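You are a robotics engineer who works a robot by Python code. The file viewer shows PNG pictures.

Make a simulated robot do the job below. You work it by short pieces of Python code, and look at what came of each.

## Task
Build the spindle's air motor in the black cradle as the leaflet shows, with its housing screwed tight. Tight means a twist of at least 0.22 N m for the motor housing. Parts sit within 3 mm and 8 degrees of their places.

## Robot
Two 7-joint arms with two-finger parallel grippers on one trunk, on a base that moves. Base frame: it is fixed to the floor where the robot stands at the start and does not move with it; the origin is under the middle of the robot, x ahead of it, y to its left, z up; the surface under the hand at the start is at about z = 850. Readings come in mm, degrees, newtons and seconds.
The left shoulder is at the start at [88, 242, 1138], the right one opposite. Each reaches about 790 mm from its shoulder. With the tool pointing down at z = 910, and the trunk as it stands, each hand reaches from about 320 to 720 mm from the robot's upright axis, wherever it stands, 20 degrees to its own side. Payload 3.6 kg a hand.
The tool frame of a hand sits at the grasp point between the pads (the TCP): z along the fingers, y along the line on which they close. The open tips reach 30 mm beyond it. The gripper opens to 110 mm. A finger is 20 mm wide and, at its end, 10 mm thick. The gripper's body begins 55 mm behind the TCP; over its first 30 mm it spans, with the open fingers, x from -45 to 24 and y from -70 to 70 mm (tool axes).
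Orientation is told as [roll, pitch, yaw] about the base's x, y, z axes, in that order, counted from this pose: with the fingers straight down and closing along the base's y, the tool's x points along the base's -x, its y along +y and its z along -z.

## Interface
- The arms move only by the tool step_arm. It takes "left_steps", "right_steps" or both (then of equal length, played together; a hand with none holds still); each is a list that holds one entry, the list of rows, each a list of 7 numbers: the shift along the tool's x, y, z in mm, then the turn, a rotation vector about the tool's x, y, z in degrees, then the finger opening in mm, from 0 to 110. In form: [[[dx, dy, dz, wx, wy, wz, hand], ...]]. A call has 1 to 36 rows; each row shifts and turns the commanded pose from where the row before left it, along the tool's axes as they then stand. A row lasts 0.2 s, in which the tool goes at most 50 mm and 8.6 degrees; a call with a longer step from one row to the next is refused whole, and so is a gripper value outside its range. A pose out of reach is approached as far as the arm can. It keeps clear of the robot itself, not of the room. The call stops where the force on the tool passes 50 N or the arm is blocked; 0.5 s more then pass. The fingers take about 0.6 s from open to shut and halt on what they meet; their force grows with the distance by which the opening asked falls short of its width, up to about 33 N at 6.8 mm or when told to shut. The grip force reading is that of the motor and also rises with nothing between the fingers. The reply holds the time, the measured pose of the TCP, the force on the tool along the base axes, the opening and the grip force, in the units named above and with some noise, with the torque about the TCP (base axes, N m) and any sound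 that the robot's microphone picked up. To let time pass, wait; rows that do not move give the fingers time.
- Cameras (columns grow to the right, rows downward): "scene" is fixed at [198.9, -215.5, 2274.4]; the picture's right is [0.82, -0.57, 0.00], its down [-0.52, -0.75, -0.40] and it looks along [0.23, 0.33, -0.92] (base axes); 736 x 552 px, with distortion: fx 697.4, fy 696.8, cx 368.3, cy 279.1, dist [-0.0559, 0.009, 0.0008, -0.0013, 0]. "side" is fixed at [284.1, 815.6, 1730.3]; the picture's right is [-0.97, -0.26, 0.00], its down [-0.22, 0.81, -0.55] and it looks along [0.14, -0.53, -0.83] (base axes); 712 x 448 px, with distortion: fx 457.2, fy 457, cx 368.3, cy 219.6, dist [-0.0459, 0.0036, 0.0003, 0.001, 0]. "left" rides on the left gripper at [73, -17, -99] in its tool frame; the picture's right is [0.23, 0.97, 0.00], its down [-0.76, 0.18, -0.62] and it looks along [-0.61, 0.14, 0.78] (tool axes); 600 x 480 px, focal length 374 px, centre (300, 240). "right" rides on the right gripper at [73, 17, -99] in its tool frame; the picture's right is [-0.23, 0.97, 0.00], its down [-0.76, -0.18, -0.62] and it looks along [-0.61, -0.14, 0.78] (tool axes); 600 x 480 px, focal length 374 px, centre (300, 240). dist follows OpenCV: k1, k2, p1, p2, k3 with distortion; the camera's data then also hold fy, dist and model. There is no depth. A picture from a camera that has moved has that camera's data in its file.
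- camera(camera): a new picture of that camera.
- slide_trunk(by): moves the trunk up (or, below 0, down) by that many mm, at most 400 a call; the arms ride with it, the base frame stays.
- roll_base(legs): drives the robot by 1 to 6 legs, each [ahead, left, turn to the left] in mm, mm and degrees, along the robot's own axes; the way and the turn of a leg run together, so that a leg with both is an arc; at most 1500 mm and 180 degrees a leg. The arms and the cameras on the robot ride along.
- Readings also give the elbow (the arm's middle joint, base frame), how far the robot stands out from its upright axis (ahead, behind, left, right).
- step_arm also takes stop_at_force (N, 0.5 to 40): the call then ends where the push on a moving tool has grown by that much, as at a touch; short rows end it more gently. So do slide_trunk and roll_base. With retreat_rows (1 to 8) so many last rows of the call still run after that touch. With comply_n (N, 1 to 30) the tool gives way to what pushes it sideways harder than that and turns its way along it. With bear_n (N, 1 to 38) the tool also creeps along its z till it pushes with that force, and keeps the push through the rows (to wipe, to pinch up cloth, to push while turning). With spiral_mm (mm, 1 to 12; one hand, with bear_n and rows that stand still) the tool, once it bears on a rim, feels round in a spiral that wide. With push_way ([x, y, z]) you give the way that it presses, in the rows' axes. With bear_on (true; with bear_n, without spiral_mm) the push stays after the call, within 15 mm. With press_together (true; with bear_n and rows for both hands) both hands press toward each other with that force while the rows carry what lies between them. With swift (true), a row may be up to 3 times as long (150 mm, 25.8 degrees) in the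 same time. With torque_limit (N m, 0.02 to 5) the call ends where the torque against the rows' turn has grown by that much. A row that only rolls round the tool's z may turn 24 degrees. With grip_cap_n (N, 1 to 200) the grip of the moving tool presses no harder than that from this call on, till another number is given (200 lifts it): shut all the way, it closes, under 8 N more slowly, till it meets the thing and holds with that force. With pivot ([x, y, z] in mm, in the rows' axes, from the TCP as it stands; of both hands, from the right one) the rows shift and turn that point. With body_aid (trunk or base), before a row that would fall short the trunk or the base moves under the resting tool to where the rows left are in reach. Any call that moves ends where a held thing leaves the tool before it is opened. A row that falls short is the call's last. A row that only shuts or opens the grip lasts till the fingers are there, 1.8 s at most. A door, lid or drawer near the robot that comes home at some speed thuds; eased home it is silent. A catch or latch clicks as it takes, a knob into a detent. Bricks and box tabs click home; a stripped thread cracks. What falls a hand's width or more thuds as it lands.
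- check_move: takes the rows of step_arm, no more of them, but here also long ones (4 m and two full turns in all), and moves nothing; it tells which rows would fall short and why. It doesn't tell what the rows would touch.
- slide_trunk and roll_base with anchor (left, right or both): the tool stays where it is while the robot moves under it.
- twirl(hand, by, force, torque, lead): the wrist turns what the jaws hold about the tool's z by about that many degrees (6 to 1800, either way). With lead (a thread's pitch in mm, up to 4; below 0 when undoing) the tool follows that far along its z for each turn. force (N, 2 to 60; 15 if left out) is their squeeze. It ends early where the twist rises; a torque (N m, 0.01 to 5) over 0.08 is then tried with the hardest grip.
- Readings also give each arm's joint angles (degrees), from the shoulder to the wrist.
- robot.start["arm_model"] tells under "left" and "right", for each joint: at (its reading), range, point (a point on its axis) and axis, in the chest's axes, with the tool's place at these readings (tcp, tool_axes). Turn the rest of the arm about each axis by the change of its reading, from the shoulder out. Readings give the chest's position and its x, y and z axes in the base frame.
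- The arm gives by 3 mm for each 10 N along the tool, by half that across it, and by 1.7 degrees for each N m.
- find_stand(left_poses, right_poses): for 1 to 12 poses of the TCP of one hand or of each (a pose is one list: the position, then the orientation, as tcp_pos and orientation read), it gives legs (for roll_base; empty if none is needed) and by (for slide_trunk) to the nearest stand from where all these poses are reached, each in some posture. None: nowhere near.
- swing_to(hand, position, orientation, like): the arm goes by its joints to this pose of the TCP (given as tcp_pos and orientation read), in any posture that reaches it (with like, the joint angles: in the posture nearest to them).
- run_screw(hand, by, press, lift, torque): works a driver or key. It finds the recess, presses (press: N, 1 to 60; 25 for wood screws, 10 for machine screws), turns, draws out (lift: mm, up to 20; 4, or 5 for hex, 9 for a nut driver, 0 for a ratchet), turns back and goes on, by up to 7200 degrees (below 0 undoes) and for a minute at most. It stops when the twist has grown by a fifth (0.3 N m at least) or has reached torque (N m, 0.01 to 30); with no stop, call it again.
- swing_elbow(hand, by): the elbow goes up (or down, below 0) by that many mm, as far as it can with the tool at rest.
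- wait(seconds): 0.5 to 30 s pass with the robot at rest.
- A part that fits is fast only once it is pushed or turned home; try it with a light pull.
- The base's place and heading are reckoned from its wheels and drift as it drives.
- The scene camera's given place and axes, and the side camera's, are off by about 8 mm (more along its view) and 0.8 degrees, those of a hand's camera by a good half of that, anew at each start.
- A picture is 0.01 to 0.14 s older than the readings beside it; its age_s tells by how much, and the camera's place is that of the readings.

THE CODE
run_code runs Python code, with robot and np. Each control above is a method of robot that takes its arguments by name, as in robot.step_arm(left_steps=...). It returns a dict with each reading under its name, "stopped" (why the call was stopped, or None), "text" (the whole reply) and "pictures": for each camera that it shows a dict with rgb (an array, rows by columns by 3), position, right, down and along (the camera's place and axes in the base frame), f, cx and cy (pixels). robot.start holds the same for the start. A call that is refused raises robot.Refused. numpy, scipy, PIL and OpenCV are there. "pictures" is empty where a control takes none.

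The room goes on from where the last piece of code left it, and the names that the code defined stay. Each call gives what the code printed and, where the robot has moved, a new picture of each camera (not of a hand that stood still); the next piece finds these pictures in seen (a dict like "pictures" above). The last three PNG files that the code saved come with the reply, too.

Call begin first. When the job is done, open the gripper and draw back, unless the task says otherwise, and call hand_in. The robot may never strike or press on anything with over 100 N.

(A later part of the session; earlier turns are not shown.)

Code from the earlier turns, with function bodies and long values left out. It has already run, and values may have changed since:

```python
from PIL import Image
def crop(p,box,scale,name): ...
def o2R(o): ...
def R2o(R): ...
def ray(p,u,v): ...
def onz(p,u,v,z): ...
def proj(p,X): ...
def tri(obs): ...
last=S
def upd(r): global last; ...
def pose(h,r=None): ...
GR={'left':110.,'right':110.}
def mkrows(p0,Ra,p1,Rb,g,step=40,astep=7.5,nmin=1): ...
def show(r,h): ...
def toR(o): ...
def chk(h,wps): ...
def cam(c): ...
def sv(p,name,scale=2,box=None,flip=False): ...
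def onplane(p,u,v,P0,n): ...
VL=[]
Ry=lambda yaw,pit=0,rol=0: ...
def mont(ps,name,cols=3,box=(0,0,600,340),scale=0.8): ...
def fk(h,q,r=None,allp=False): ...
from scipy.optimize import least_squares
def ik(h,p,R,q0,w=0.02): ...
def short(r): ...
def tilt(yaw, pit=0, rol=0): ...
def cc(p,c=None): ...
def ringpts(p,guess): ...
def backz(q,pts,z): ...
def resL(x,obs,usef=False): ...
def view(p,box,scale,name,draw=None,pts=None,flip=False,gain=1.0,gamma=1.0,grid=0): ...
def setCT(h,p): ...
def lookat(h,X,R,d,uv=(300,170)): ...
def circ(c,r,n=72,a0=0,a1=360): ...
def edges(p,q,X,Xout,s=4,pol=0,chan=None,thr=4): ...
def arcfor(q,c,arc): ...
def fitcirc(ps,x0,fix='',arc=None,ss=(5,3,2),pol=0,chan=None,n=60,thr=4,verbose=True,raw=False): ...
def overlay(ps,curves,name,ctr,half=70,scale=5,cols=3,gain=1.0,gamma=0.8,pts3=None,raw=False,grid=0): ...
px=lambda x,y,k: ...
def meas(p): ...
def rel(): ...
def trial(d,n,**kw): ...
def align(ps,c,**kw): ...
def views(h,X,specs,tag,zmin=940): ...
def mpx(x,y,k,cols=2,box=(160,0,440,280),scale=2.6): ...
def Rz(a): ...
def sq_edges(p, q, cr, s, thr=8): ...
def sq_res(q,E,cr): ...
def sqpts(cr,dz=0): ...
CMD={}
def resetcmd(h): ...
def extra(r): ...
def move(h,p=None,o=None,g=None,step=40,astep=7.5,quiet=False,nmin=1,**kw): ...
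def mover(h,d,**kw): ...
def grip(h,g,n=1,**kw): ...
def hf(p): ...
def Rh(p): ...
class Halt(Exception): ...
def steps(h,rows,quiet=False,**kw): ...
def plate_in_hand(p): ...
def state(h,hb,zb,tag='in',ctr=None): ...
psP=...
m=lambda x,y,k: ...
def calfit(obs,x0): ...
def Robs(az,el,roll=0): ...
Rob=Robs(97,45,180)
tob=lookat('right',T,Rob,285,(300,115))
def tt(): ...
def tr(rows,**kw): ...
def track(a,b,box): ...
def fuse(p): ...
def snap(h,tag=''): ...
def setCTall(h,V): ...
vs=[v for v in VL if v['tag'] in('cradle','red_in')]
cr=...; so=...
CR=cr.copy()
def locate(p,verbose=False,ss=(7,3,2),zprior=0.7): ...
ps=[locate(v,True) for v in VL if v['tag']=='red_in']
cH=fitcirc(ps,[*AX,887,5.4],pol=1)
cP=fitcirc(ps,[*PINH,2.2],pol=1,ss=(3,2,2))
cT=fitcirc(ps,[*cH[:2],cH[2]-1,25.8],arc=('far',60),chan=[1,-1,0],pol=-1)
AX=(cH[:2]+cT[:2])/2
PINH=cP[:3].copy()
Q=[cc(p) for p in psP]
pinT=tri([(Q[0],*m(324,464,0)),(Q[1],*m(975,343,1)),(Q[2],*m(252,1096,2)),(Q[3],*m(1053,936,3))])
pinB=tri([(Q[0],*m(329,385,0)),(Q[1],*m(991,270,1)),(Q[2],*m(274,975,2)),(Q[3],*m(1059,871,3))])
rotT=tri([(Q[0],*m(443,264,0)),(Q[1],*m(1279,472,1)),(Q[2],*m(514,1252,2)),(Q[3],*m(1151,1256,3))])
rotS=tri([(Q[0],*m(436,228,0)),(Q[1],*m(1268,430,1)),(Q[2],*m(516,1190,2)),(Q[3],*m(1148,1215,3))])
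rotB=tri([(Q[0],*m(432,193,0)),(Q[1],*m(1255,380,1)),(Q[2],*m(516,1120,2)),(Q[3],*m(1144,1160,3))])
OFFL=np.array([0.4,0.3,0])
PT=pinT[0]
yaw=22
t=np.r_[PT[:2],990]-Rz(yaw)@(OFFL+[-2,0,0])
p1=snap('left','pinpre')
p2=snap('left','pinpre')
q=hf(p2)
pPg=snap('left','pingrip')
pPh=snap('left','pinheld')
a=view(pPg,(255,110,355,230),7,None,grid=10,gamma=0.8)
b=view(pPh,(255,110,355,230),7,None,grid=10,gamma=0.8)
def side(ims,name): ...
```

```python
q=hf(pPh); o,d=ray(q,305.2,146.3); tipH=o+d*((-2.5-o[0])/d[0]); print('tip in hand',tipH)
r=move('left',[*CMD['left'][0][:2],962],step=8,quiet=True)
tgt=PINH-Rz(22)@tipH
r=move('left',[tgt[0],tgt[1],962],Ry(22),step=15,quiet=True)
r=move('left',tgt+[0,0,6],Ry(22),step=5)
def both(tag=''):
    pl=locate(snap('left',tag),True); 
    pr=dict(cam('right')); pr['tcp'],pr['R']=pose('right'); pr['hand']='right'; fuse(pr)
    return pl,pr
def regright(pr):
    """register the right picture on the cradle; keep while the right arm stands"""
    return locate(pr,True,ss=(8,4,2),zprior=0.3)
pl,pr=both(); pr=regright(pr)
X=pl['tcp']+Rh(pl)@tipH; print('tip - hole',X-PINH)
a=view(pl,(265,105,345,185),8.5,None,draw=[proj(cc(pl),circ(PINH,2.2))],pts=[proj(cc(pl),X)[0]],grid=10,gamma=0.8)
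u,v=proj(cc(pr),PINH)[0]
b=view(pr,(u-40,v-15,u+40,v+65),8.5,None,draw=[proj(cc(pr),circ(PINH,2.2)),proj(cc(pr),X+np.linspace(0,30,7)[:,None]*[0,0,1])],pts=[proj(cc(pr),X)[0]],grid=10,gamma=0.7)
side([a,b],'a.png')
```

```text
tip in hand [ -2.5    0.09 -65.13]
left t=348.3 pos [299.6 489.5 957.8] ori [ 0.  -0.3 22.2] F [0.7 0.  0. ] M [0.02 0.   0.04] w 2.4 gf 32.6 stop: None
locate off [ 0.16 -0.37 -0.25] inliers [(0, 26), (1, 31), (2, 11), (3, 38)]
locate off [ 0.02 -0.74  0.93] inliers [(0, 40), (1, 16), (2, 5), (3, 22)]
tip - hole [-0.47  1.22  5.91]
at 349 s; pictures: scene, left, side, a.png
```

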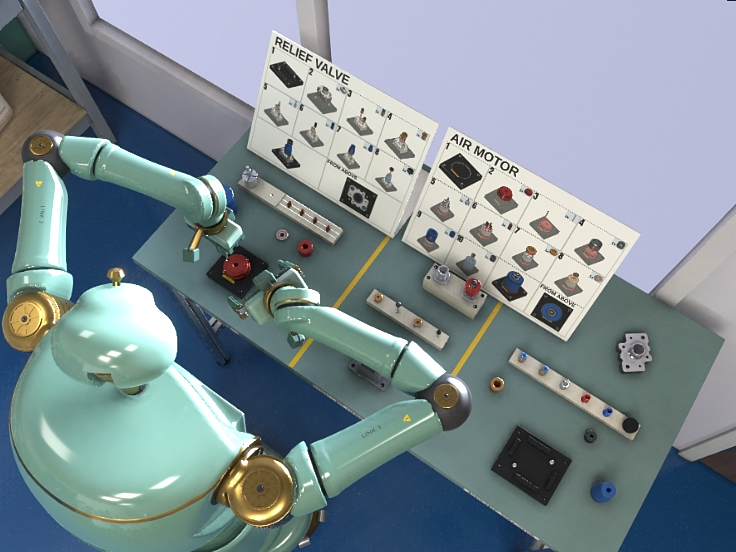

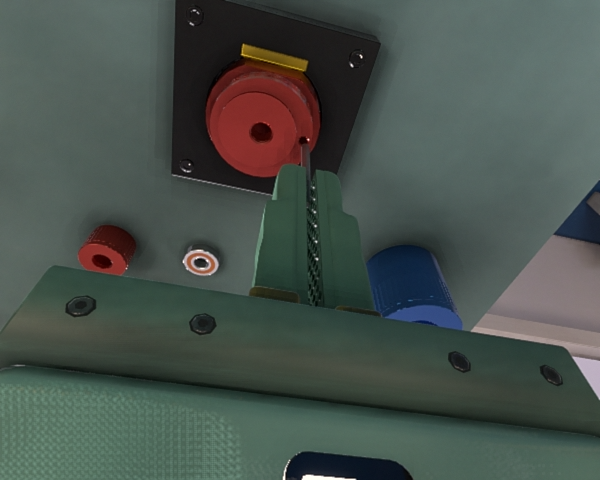

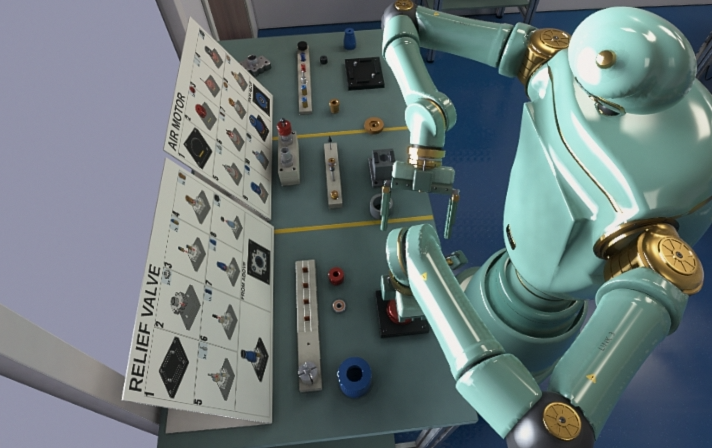

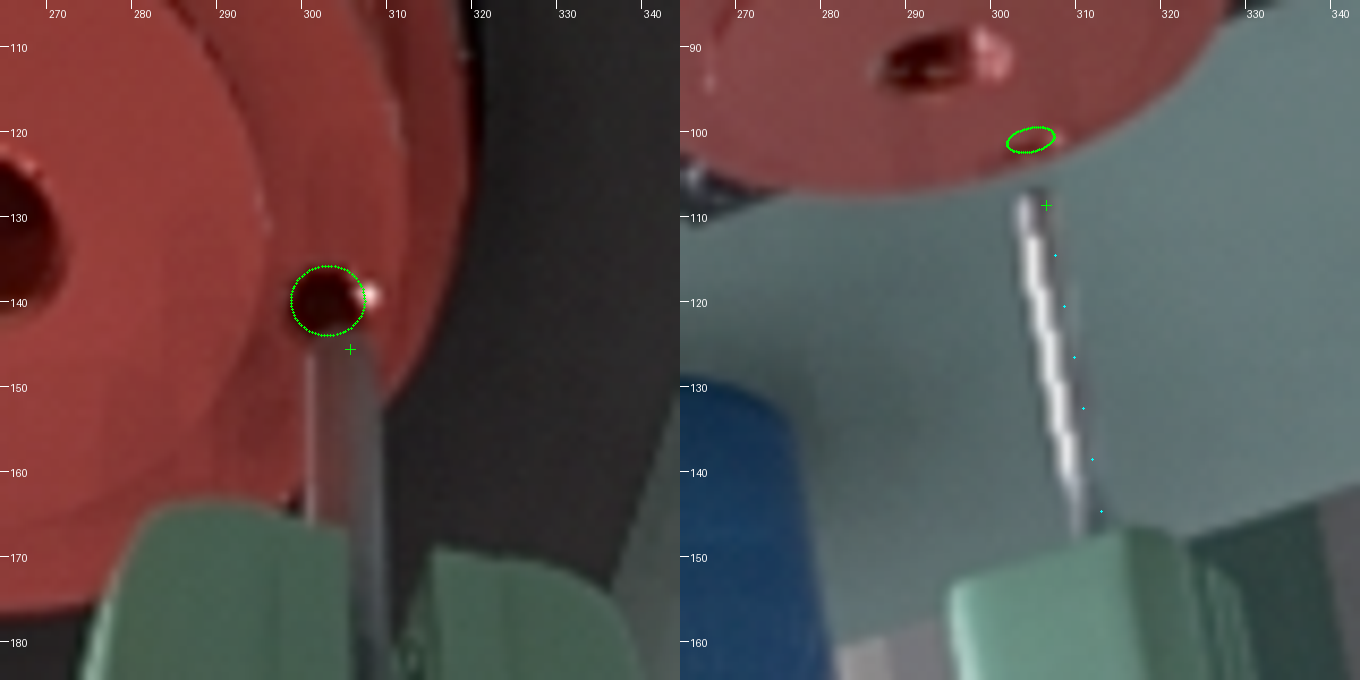

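```python
X,e=tri([(cc(pl),305.1,145.8),(cc(pr),304.9,107.9)]); print(X-PINH,e)
tipH=Rh(pl).T@(X-pl['tcp']); print(tipH)
d=PINH-X
r=mover('left',[d[0],d[1],d[2]+2],quiet=True,nmin=2)
pl,pr=both(); pr=regright(pr)
X=pl['tcp']+Rh(pl)@tipH; print('tip - hole',X-PINH)
def two(pl,pr,X,curves,name='a.png',half=40,sc=8.5,gam=0.75):
    ims=[]
    for p in (pl,pr):
        q=cc(p); u,v=proj(q,X)[0]
        ims.append(view(p,(u-half,v-half,int(u-half)+2*half,int(v-half)+2*half),sc,None,draw=[proj(q,c) for c in curves],pts=[(u,v)],grid=10,gamma=gam))
    side(ims,name)
two(pl,pr,X,[circ(PINH,2.2)])
```

```text
[0.51 1.47 4.76] [0.3, 0.3]
[ -1.51  -0.06 -66.28]
locate off [0.48 0.26 0.4 ] inliers [(0, 26), (1, 31), (2, 2), (3, 39)]
locate off [ 0.09 -0.58  0.81] inliers [(0, 40), (1, 16), (2, 2), (3, 22)]
tip - hole [ 0.02 -0.6   1.27]
at 350 s; pictures: scene, left, side, a.png
```

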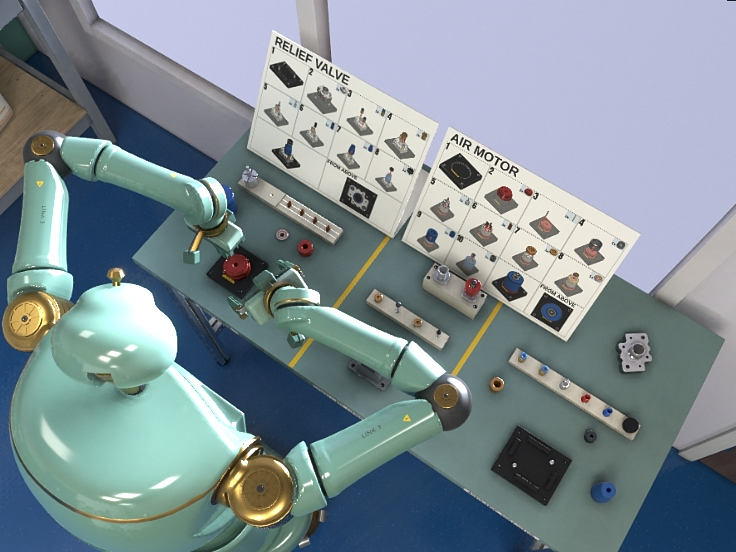

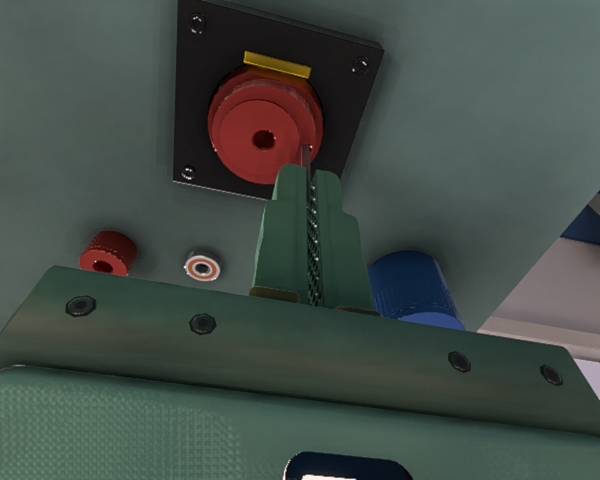

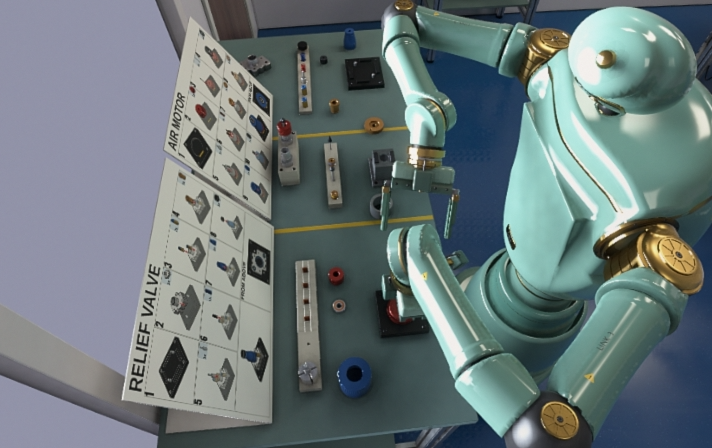

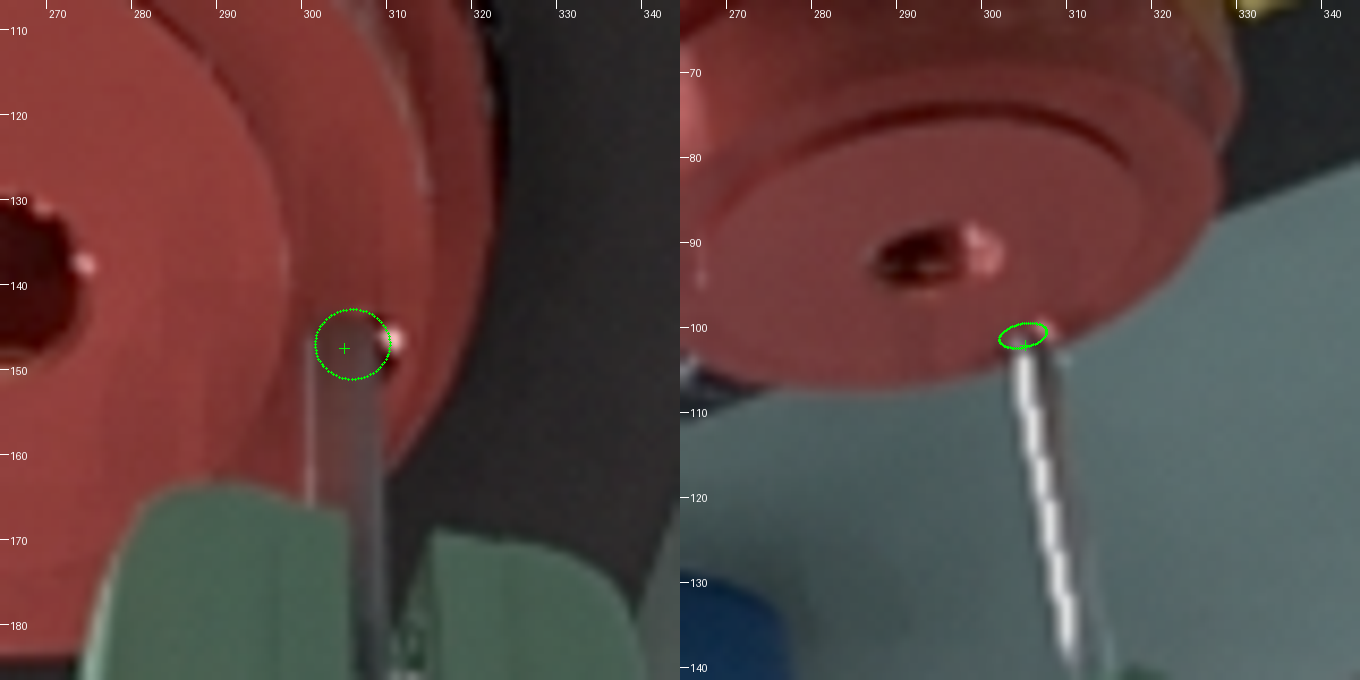

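```python
def rowsW(h,ds,g=None):
    R=CMD[h][1]
    return [[*map(float,R.T@np.array(d,float)),0,0,0,GR[h] if g is None else g] for d in ds]
r=steps('left',rowsW('left',[(0.35,0.45,-1)]+[(0,0,-1)]*17),stop_at_force=6)
pl,pr=both(); pr=regright(pr)
X=pl['tcp']+Rh(pl)@tipH; print('tip - hole',X-PINH,last['left_mean force'])
two(pl,pr,PINH+[0,0,10],[circ(PINH,2.2)])
```

```text
left t=353.6 pos [299.4 488.  942.9] ori [ 0.  -0.2 22.2] F [0.5 0.5 2.2] M [0.04 0.05 0.  ] w 2.4 gf 33.3 stop: stopped in row 15 (left hand): the force on the tool changed by as much as was asked; the commanded pose now lies on the row's line, as far along as the tool got
   >> stopped in row 15 (left hand): the force on the tool changed by as much as was asked; the commanded pose now lies on the row's line, as far along as the tool got
locate off [ 0.04 -0.02  0.39] inliers [(0, 24), (1, 30), (2, 26), (3, 40)]
locate off [ 0.01 -0.69  0.94] inliers [(0, 40), (1, 14), (2, 2), (3, 22)]
tip - hole [ 0.14 -0.28 -9.25] [-0.5, -0.46, 1.65]
at 354 s; pictures: scene, left, side, a.png
```

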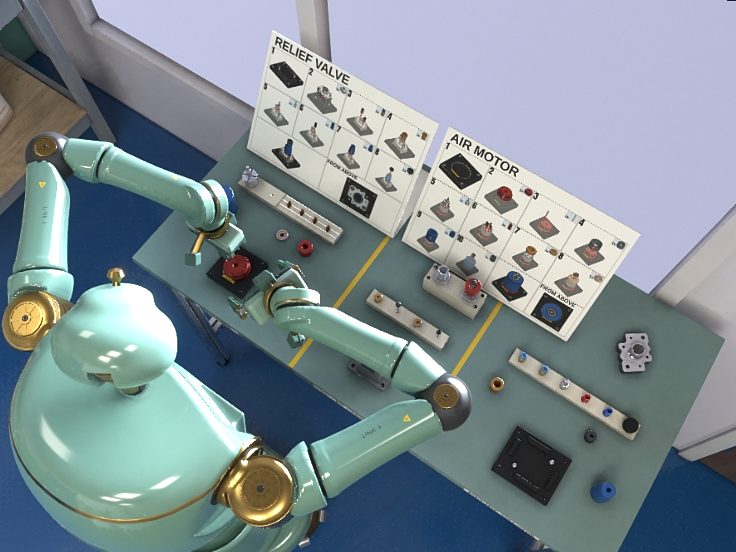

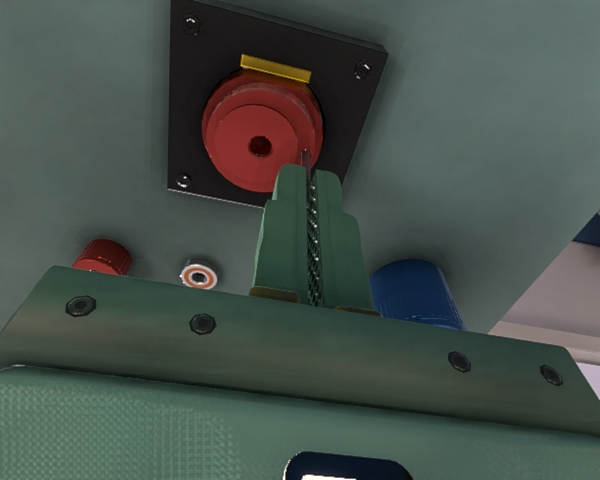

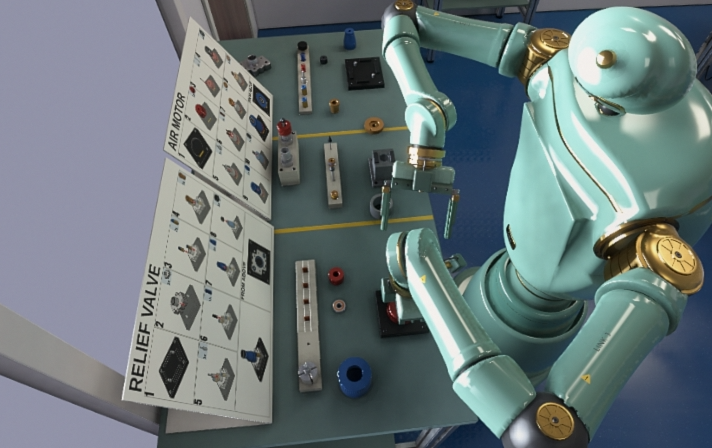

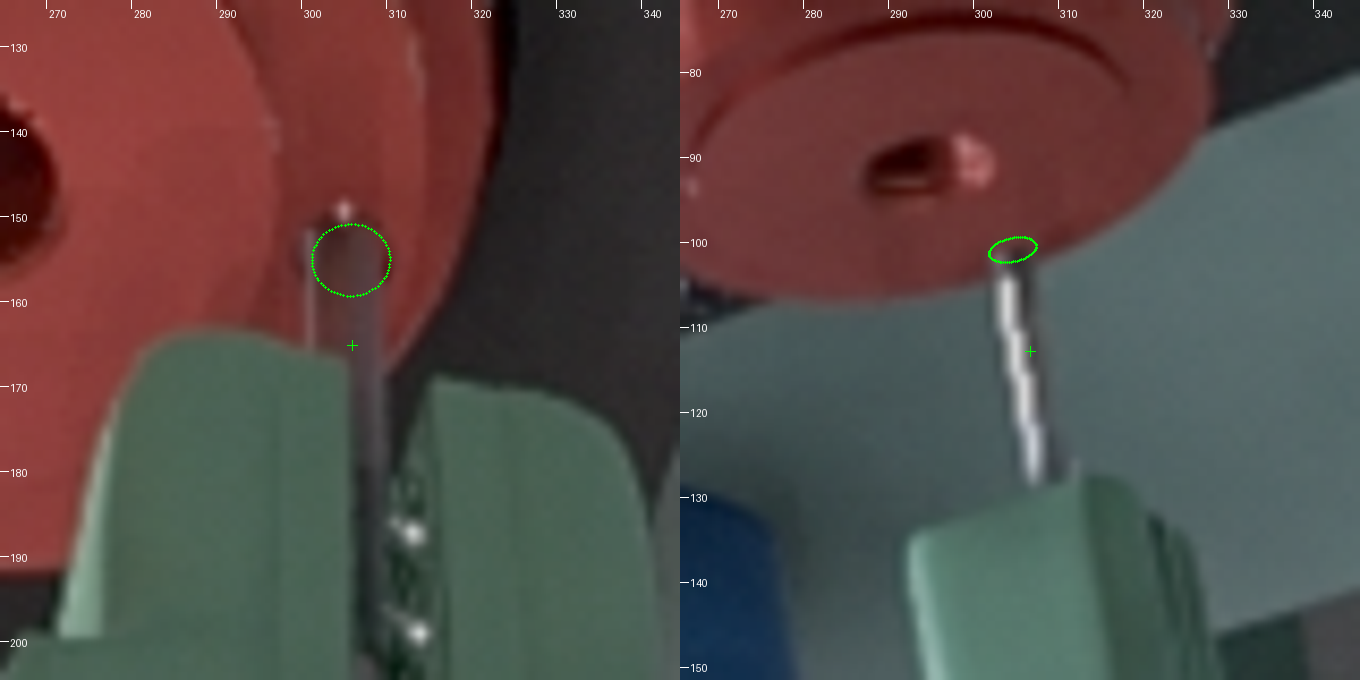

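```python
r=steps('left',[[0,0,0,0,0,0,0]]*8,bear_n=12,comply_n=3)
pl=locate(snap('left')); X=pl['tcp']+Rh(pl)@tipH; print('tip - hole',X-PINH,last['left_mean force'])
r=grip('left',24)
r=mover('left',[0,0,35],step=7,quiet=True)
pl,pr=both(); pr=regright(pr)
two(pl,pr,PINH+[0,0,20],[circ(PINH,2.2),circ(PINH+[0,0,40],2)],sc=8.5)
```

```text
left t=355.8 pos [299.6 487.7 942.8] ori [ 0.1 -0.2 22.2] F [-2.1  0.9 11.9] M [0.03 0.13 0.  ] w 2.4 gf 33.0 stop: None
tip - hole [ 0.48 -0.36 -9.38] [-1.66, 0.82, 11.31]
left t=357.3 pos [299.  488.1 942.2] ori [ 0.  -0.2 22.1] F [-0.1 -0.2  0.5] M [ 0.02 -0.02  0.  ] w 23.6 gf 0.0 stop: None
locate off [ 1.4   0.42 -0.78] inliers [(0, 31), (1, 40), (2, 4), (3, 38)]
locate off [-0.08  0.03  0.95] inliers [(0, 40), (1, 16), (2, 1), (3, 22)]
at 359 s; pictures: scene, left, side, a.png
```

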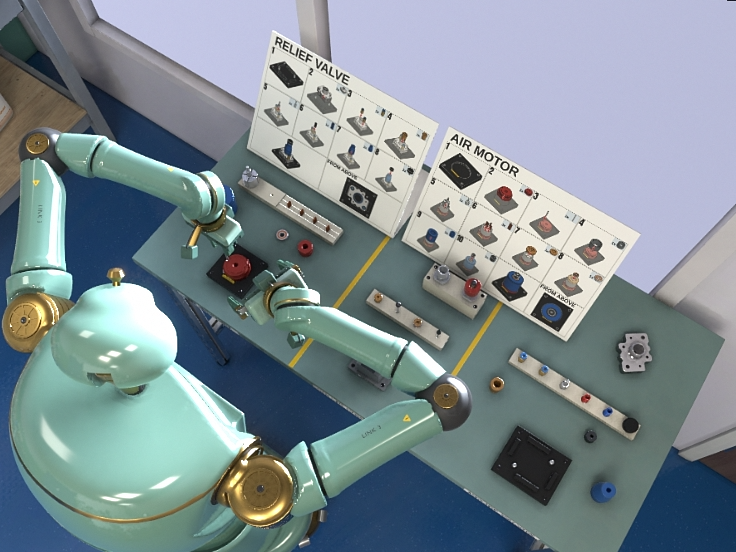

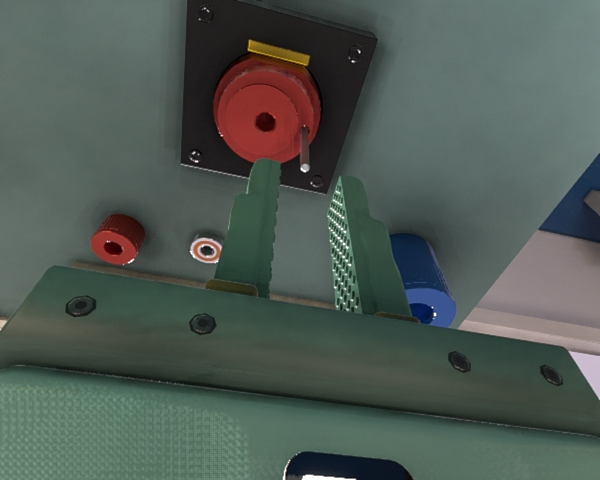

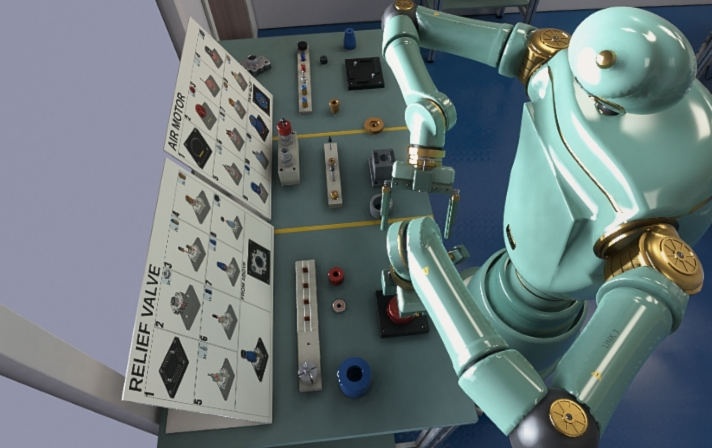

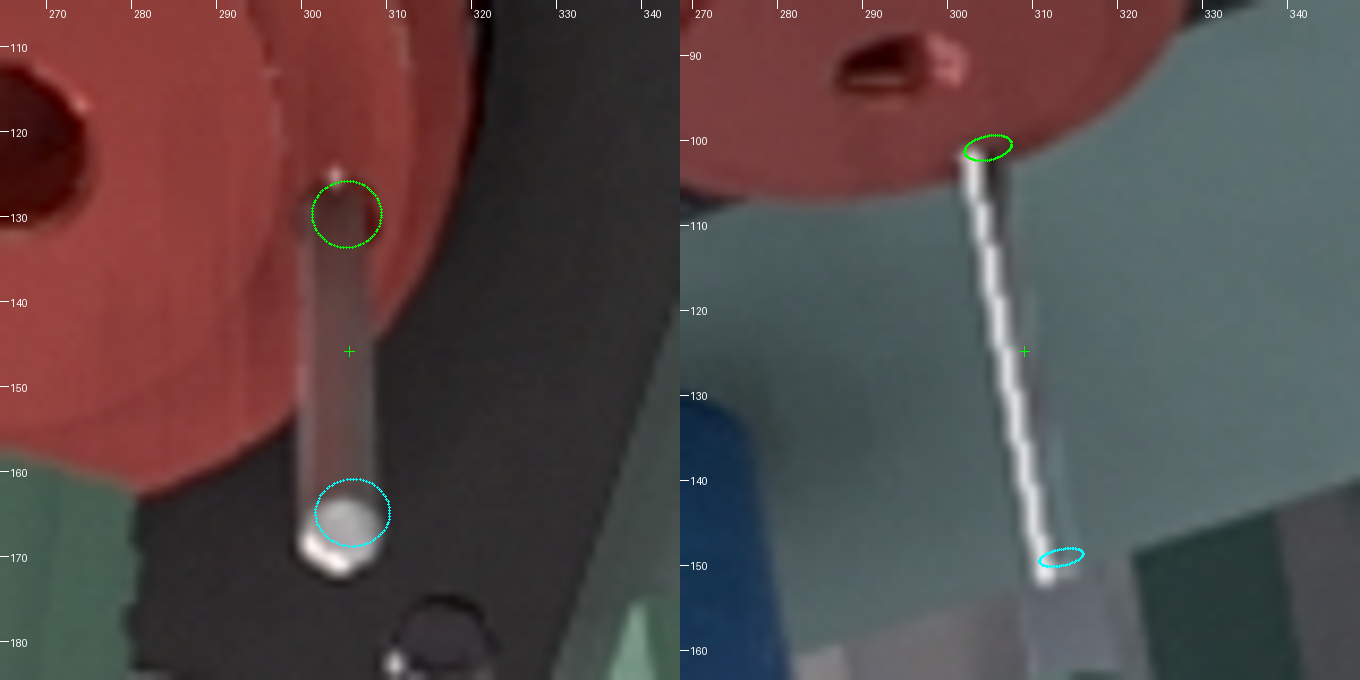

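```python
PINTOP=tri([(cc(pl),304.6,166.8),(cc(pr),312.5,150.8)]); print(PINTOP); PINTOP=PINTOP[0]
def park_right():
    move('right',[400,220,1060],tilt(97,-25),quiet=True)
    move('right',[480,-30,1080],tilt(97,0),quiet=True)
def obs_right():
    move('right',[400,220,1060],tilt(97,-25),quiet=True)
    move('right',tob,Rob,step=25,quiet=True)
park_right()
r=move('left',[320,470,1010],Ry(22),g=110,quiet=True)
CY0=np.array([402,218,880.])
r=move('left',[380,300,1000],Ry(22),quiet=True)
psY=views('left',CY0,[(tilt(22),205,(300,140)),(tilt(-55),205,(300,140)),(tilt(-130),205,(300,140)),(tilt(-60,-20),230,(300,140))],'cyl',zmin=950)
mont(psY,'a.png',cols=2,box=(200,40,400,240),scale=3.5)
```

```text
(array([298.15, 487.17, 927.34]), [0.14, 0.14])
left t=374.9 pos [379.  257.7 971. ] ori [ -0.1 -20.  -60. ] F [ 0.  -0.7  0.2] M [ 0.    0.   -0.02] w 109.9 gf 0.0 stop: None
[88.9, 10.9, -75.4, 106.5, 110.3, -103.0, 43.1]
at 375 s; pictures: scene, right, left, side, a.png
```

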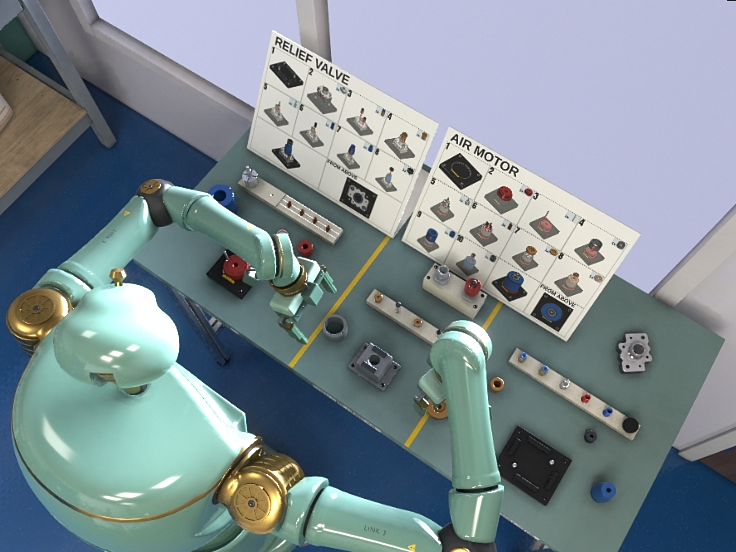

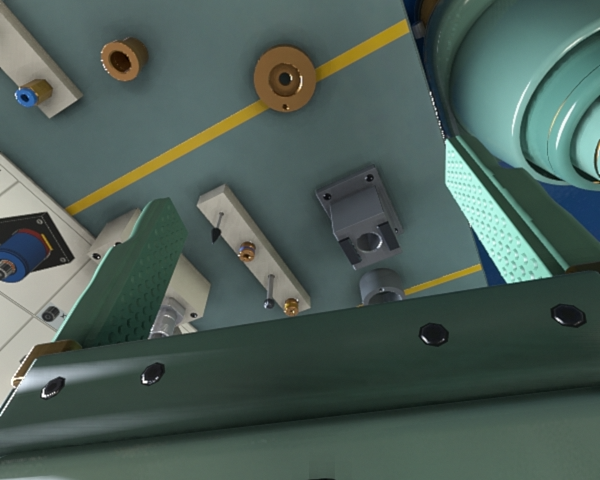

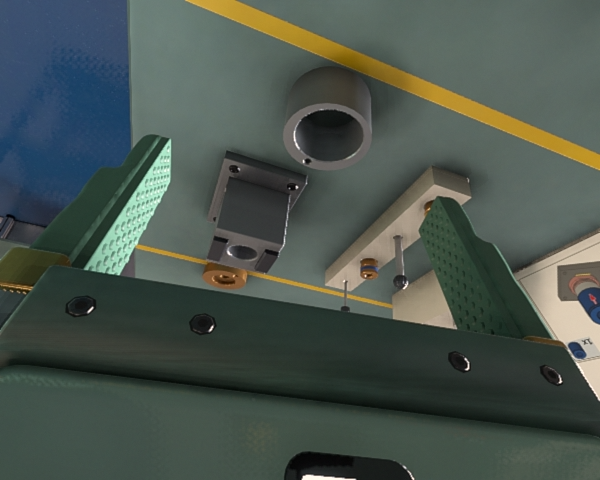

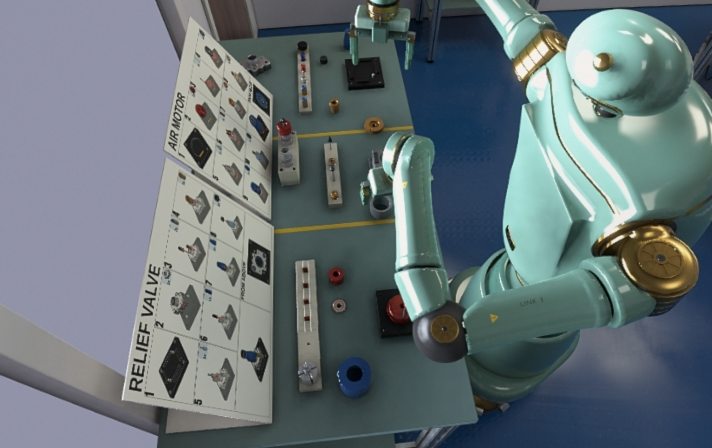

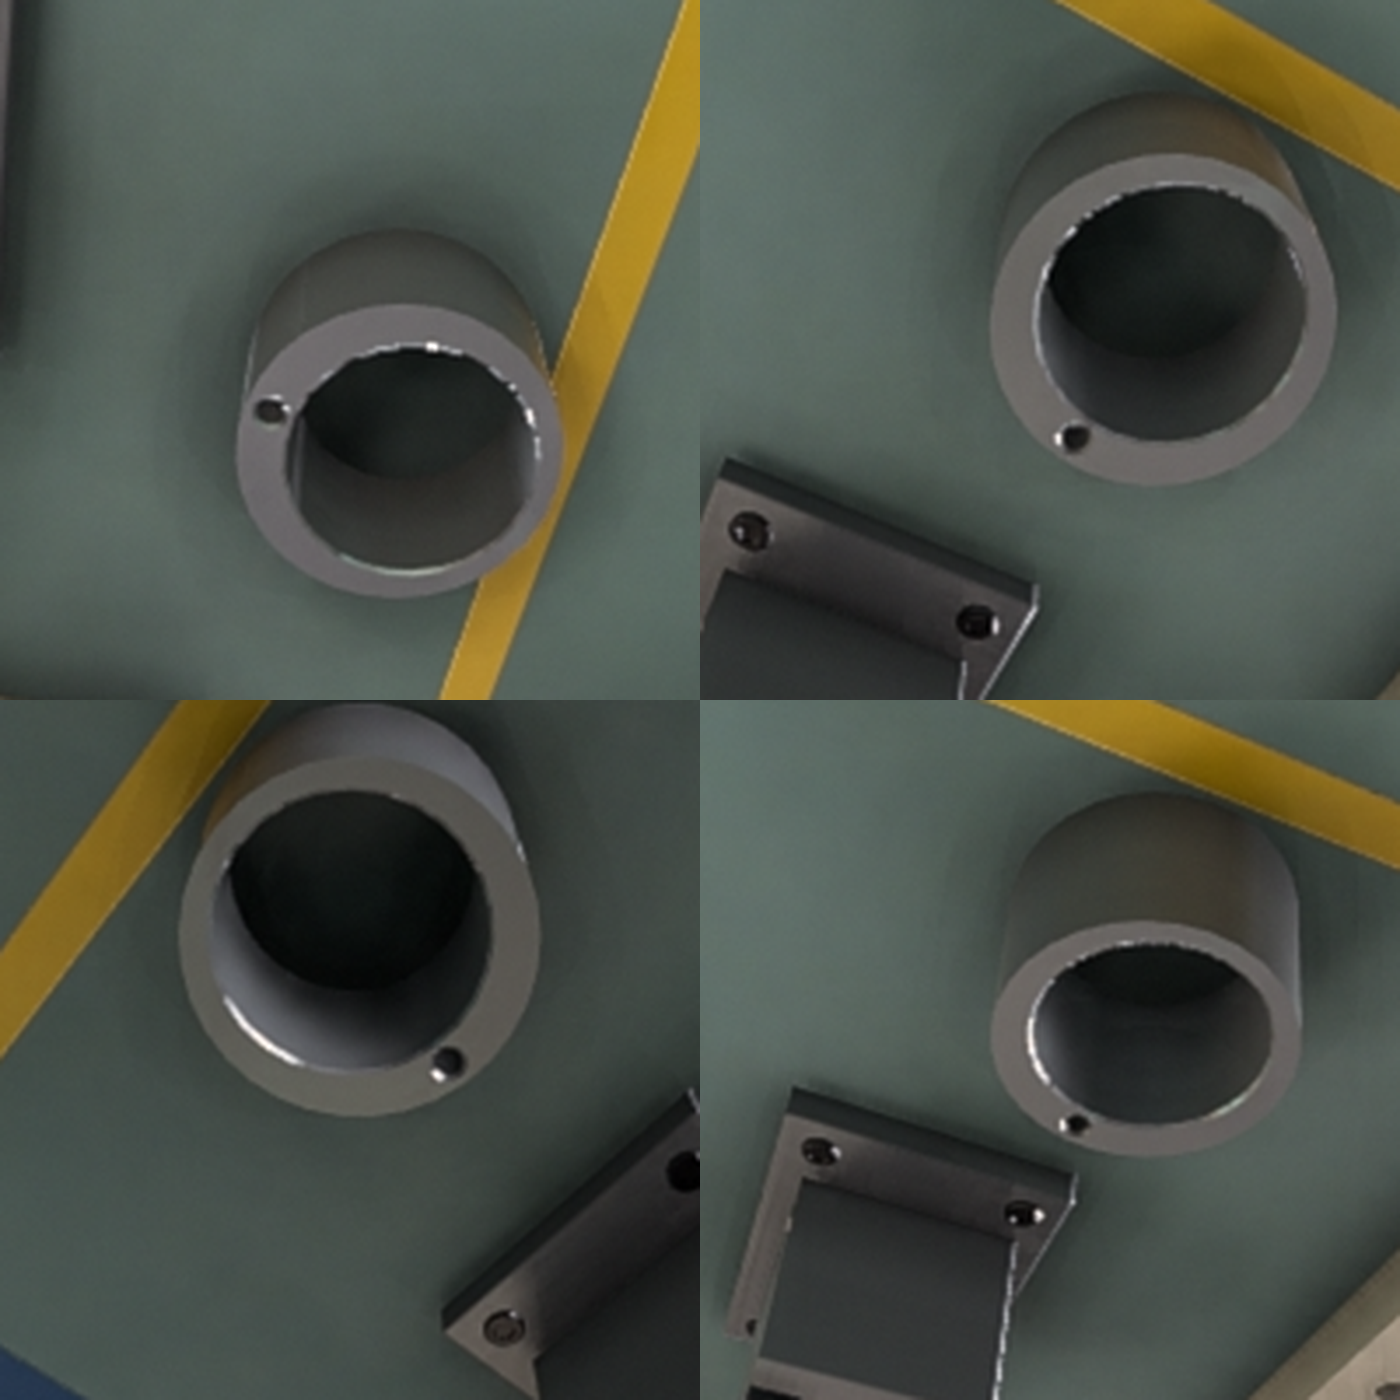

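```python
Q=[cc(p) for p in psY]; m=lambda x,y,k: mpx(x,y,k,box=(200,40,400,240),scale=3.5)
yh=tri([(Q[0],*m(271,409,0)),(Q[1],*m(1073,438,1)),(Q[2],*m(447,1063,2)),(Q[3],*m(1075,1124,3))]); print(yh)
yc=tri([(Q[0],*m(400,452,0)),(Q[1],*m(1164,320,1)),(Q[2],*m(360,937,2)),(Q[3],*m(1146,1038,3))]); print(yc)
paY,yO=align(psY,[*yc[0][:2],yh[0][2],25.5],ss=(4,3,2),chan=[1,-1,0],thr=2,pol=-1)
yO=fitcirc(paY,yO,ss=(2,1.5),chan=[1,-1,0],thr=2,pol=-1)
yH=fitcirc(paY,[*yh[0],2.5],pol=1,ss=(3,2,2))
u=(yH[:2]-yO[:2]); u/=np.linalg.norm(u)
yI=fitcirc(paY,[*(yO[:2]-2*u),yO[2],20],ss=(3,2))
yB=fitcirc(paY,[*yO[:2],851,yO[3]],ss=(5,3,2),arc=('near',50),fix='xyr')
print('hole angle',np.degrees(np.arctan2(u[1],u[0])),np.linalg.norm(yH[:2]-yO[:2]),'bore ecc',yI[:2]-yO[:2])
overlay(paY,[circ(c,c[3]) for c in (yO,yH,yI,yB)],'a.png',yO,half=70,scale=5,cols=2)
```

```text
(array([414.43, 211.02, 881.69]), [0.69, 1.11, 0.41, 0.43])
(array([410.33, 232.56, 878.47]), [0.72, 0.53, 0.67, 0.52])
per view [[409.91, 232.71, 25.58], [411.0, 231.49, 25.88], [410.4, 232.13, 25.56], [409.82, 232.05, 25.52]] mean [410.28 232.1  881.69  25.63]
circle [410.32 232.11 881.62  25.66] n [26, 44, 40, 44] mad 0.16
circle [415.   211.03 881.12   2.  ] n [60, 60, 60, 60] mad 0.11
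circle [409.99 234.09 881.15  19.5 ] n [59, 60, 50, 59] mad 0.16
circle [410.32 232.11 850.23  25.66] n [60, 40, 45, 41] mad 0.11
hole angle -77.46291840877718 21.593917789473416 bore ecc [-0.33  1.97]
at 375 s; pictures: a.png
```

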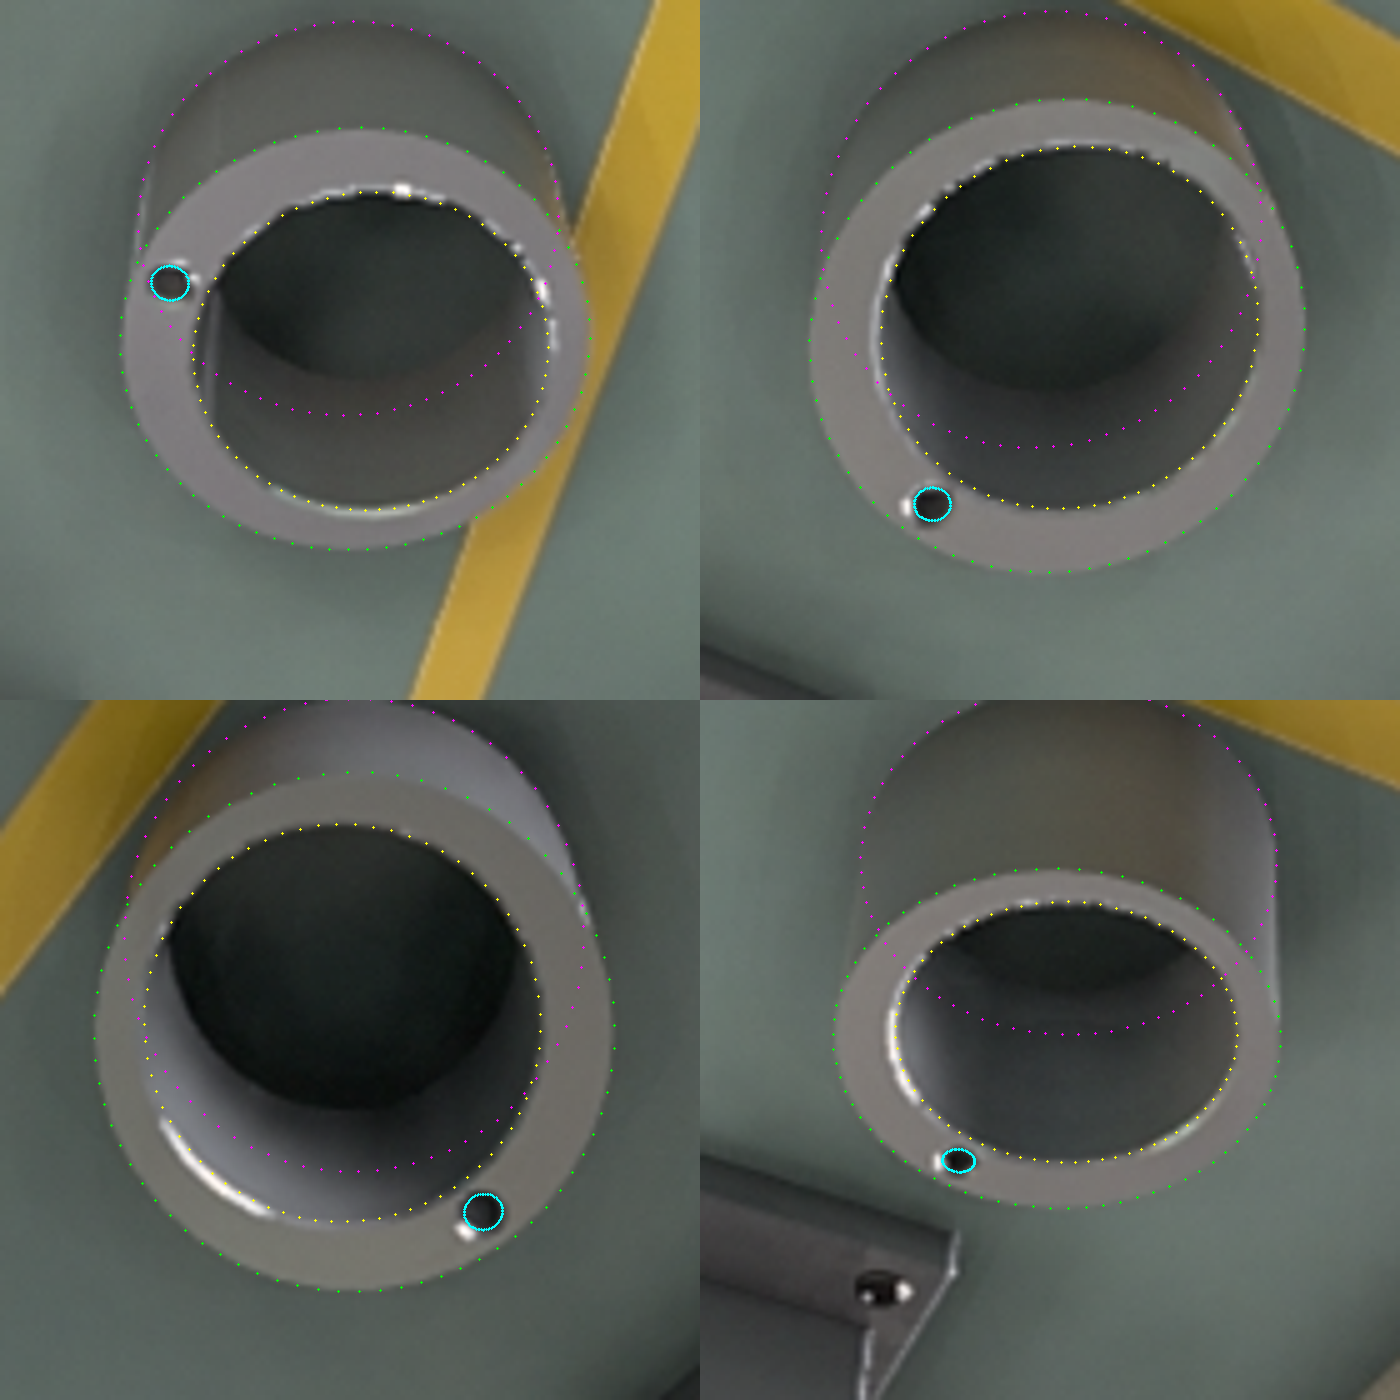

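```python
def turn(h,yaw0,yaw1,p=None,astep=7,**kw):
    """turn through yaw0->yaw1 (unwrapped), tool down, in pieces"""
    p0=CMD[h][0].copy(); p=p0 if p is None else np.array(p,float)
    n=int(np.ceil(abs(yaw1-yaw0)/120)) or 1
    for i in range(1,n+1):
        r=move(h,p0+(p-p0)*i/n,Ry(yaw0+(yaw1-yaw0)*i/n),astep=astep,quiet=True,**kw)
        if r['stopped'] or short(r): break
    return r
yawG=-77.46-180
t=np.r_[yO[:2],960]-Rz(yawG)@OFFL
r=move('left',[t[0],t[1]+20,970],Ry(-60),g=72,quiet=True)
r=turn('left',-60,yawG,[t[0],t[1],960]); show(r,'left'); print(r['left_joint angles'])
assert not short(r)
r=move('left',[t[0],t[1],920],Ry(yawG),step=10,quiet=True)
p=snap('left','pre'); c=fitcirc([p],yO,fix='z',ss=(4,3,2),chan=[1,-1,0],thr=2,pol=-1); c2=fitcirc([p],yH,fix='z',pol=1,ss=(4,2,2)); print('in hand',Rh(p).T@(c[:3]-p['tcp']))
overlay([p],[circ(c,c[3]),circ(c2,c2[3])],'a.png',c,half=110,scale=4)
```

```text
left t=382.8 pos [411.  232.6 960.5] ori [  0.1   0.1 102.6] F [-0.4 -0.2 -0.4] M [0.03 0.   0.01] w 72.1 gf 0.1 stop: None
[86.8, -8.9, -71.3, 81.3, 124.4, -137.7, -141.9]
circle [410.08 232.38 881.62  25.71] n [33] mad 0.09
circle [414.69 211.35 881.12   2.16] n [60] mad 0.08
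in hand [  0.83  -0.45 -38.89]
at 385 s; pictures: scene, left, side, a.png
```

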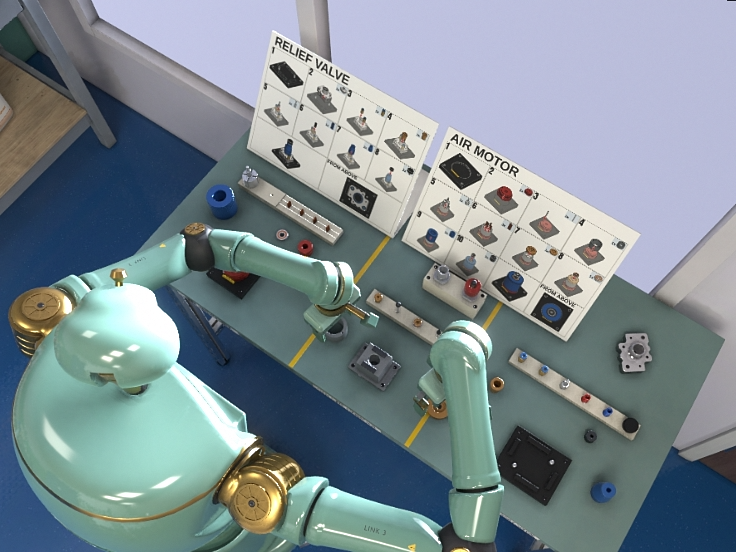

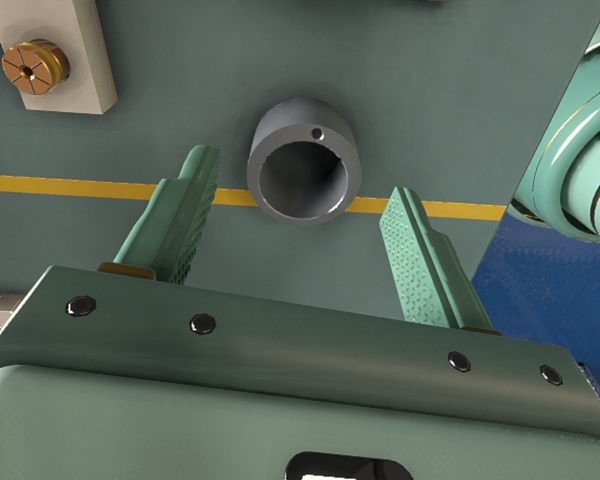

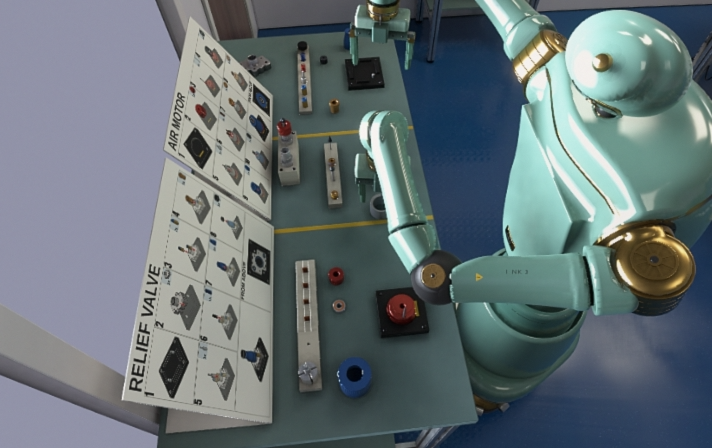

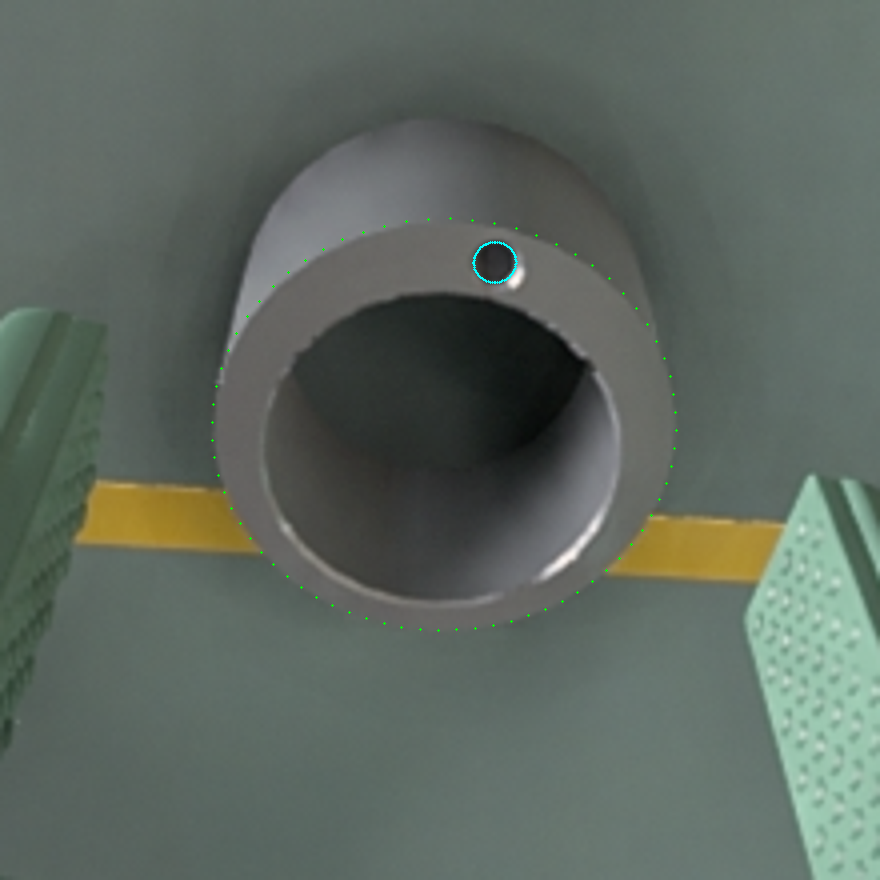

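```python
print(last['left_elbow'])
r=move('left',[t[0]+0.4,t[1]+0.3,887.5],Ry(yawG),step=8,stop_at_force=6); print(last['left_elbow'])
assert not r['stopped']
r=grip('left',0); r=grip('left',0,n=2,quiet=True)
pG=snap('left','grip'); zT=881.6-pG['tcp'][2]; print(zT)
r=mover('left',[0,0,10],step=4,quiet=True)
pH=snap('left','held'); print(last['left_mean force'])
def cyl_in_hand(p,show_=None):
    q=hf(p)
    I=fitcirc([q],[2.4,0.3,zT-0.4,19.5],fix='z',ss=(4,3,2),raw=True,verbose=False)
    O=fitcirc([q],[0.4,0.3,zT,25.65],fix='z',ss=(4,3,2),chan=[1,-1,0],thr=2,pol=-1,raw=True,verbose=False)
    Hh=fitcirc([q],[O[0]-21.6,O[1],zT-0.5,2.1],fix='z',pol=1,ss=(5,3,2),raw=True,verbose=False)
    print('outer',O,'bore',I,'hole',Hh,'angle(bore->hole) %.2f'%np.degrees(np.arctan2(Hh[1]-I[1],Hh[0]-I[0])),'dist %.2f'%np.hypot(*(Hh[:2]-I[:2])))
    if show_: overlay([q],[circ(c,c[3]) for c in (O,I,Hh)]+[circ([*O[:2],zT-31.1],25.65)],show_,O+[0,0,-8,0],half=100,scale=5,raw=True)
    return O,I,Hh
cyl_in_hand(pG); O,I,Hh=cyl_in_hand(pH,'a.png')
```

```text
[250.3, 464.2, 1038.3]
left t=386.5 pos [409.8 231.6 889.2] ori [  0.2   0.2 102.7] F [-1.2  0.5  0. ] M [ 0.03  0.02 -0.02] w 72.1 gf 0.0 stop: None
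[244.3, 460.3, 1015.1]
left t=387.4 pos [409.9 231.4 889.3] ori [  0.1   0.1 102.6] F [-0.2 -0.4  1.3] M [-0.06  0.05  0.07] w 50.7 gf 33.4 stop: None
-8.059462258035637
[-0.18, -0.09, -1.57]
outer [ 1.66  0.35 -8.06 25.89] bore [ 3.67  0.84 -8.46 20.16] hole [-20.21   0.5   -8.56   2.22] angle(bore->hole) -179.19 dist 23.89
outer [ 1.51  0.47 -8.06 25.99] bore [ 3.69  0.83 -8.46 20.15] hole [-20.22   0.5   -8.56   2.23] angle(bore->hole) -179.21 dist 23.92
at 390 s; pictures: scene, left, side, a.png
```

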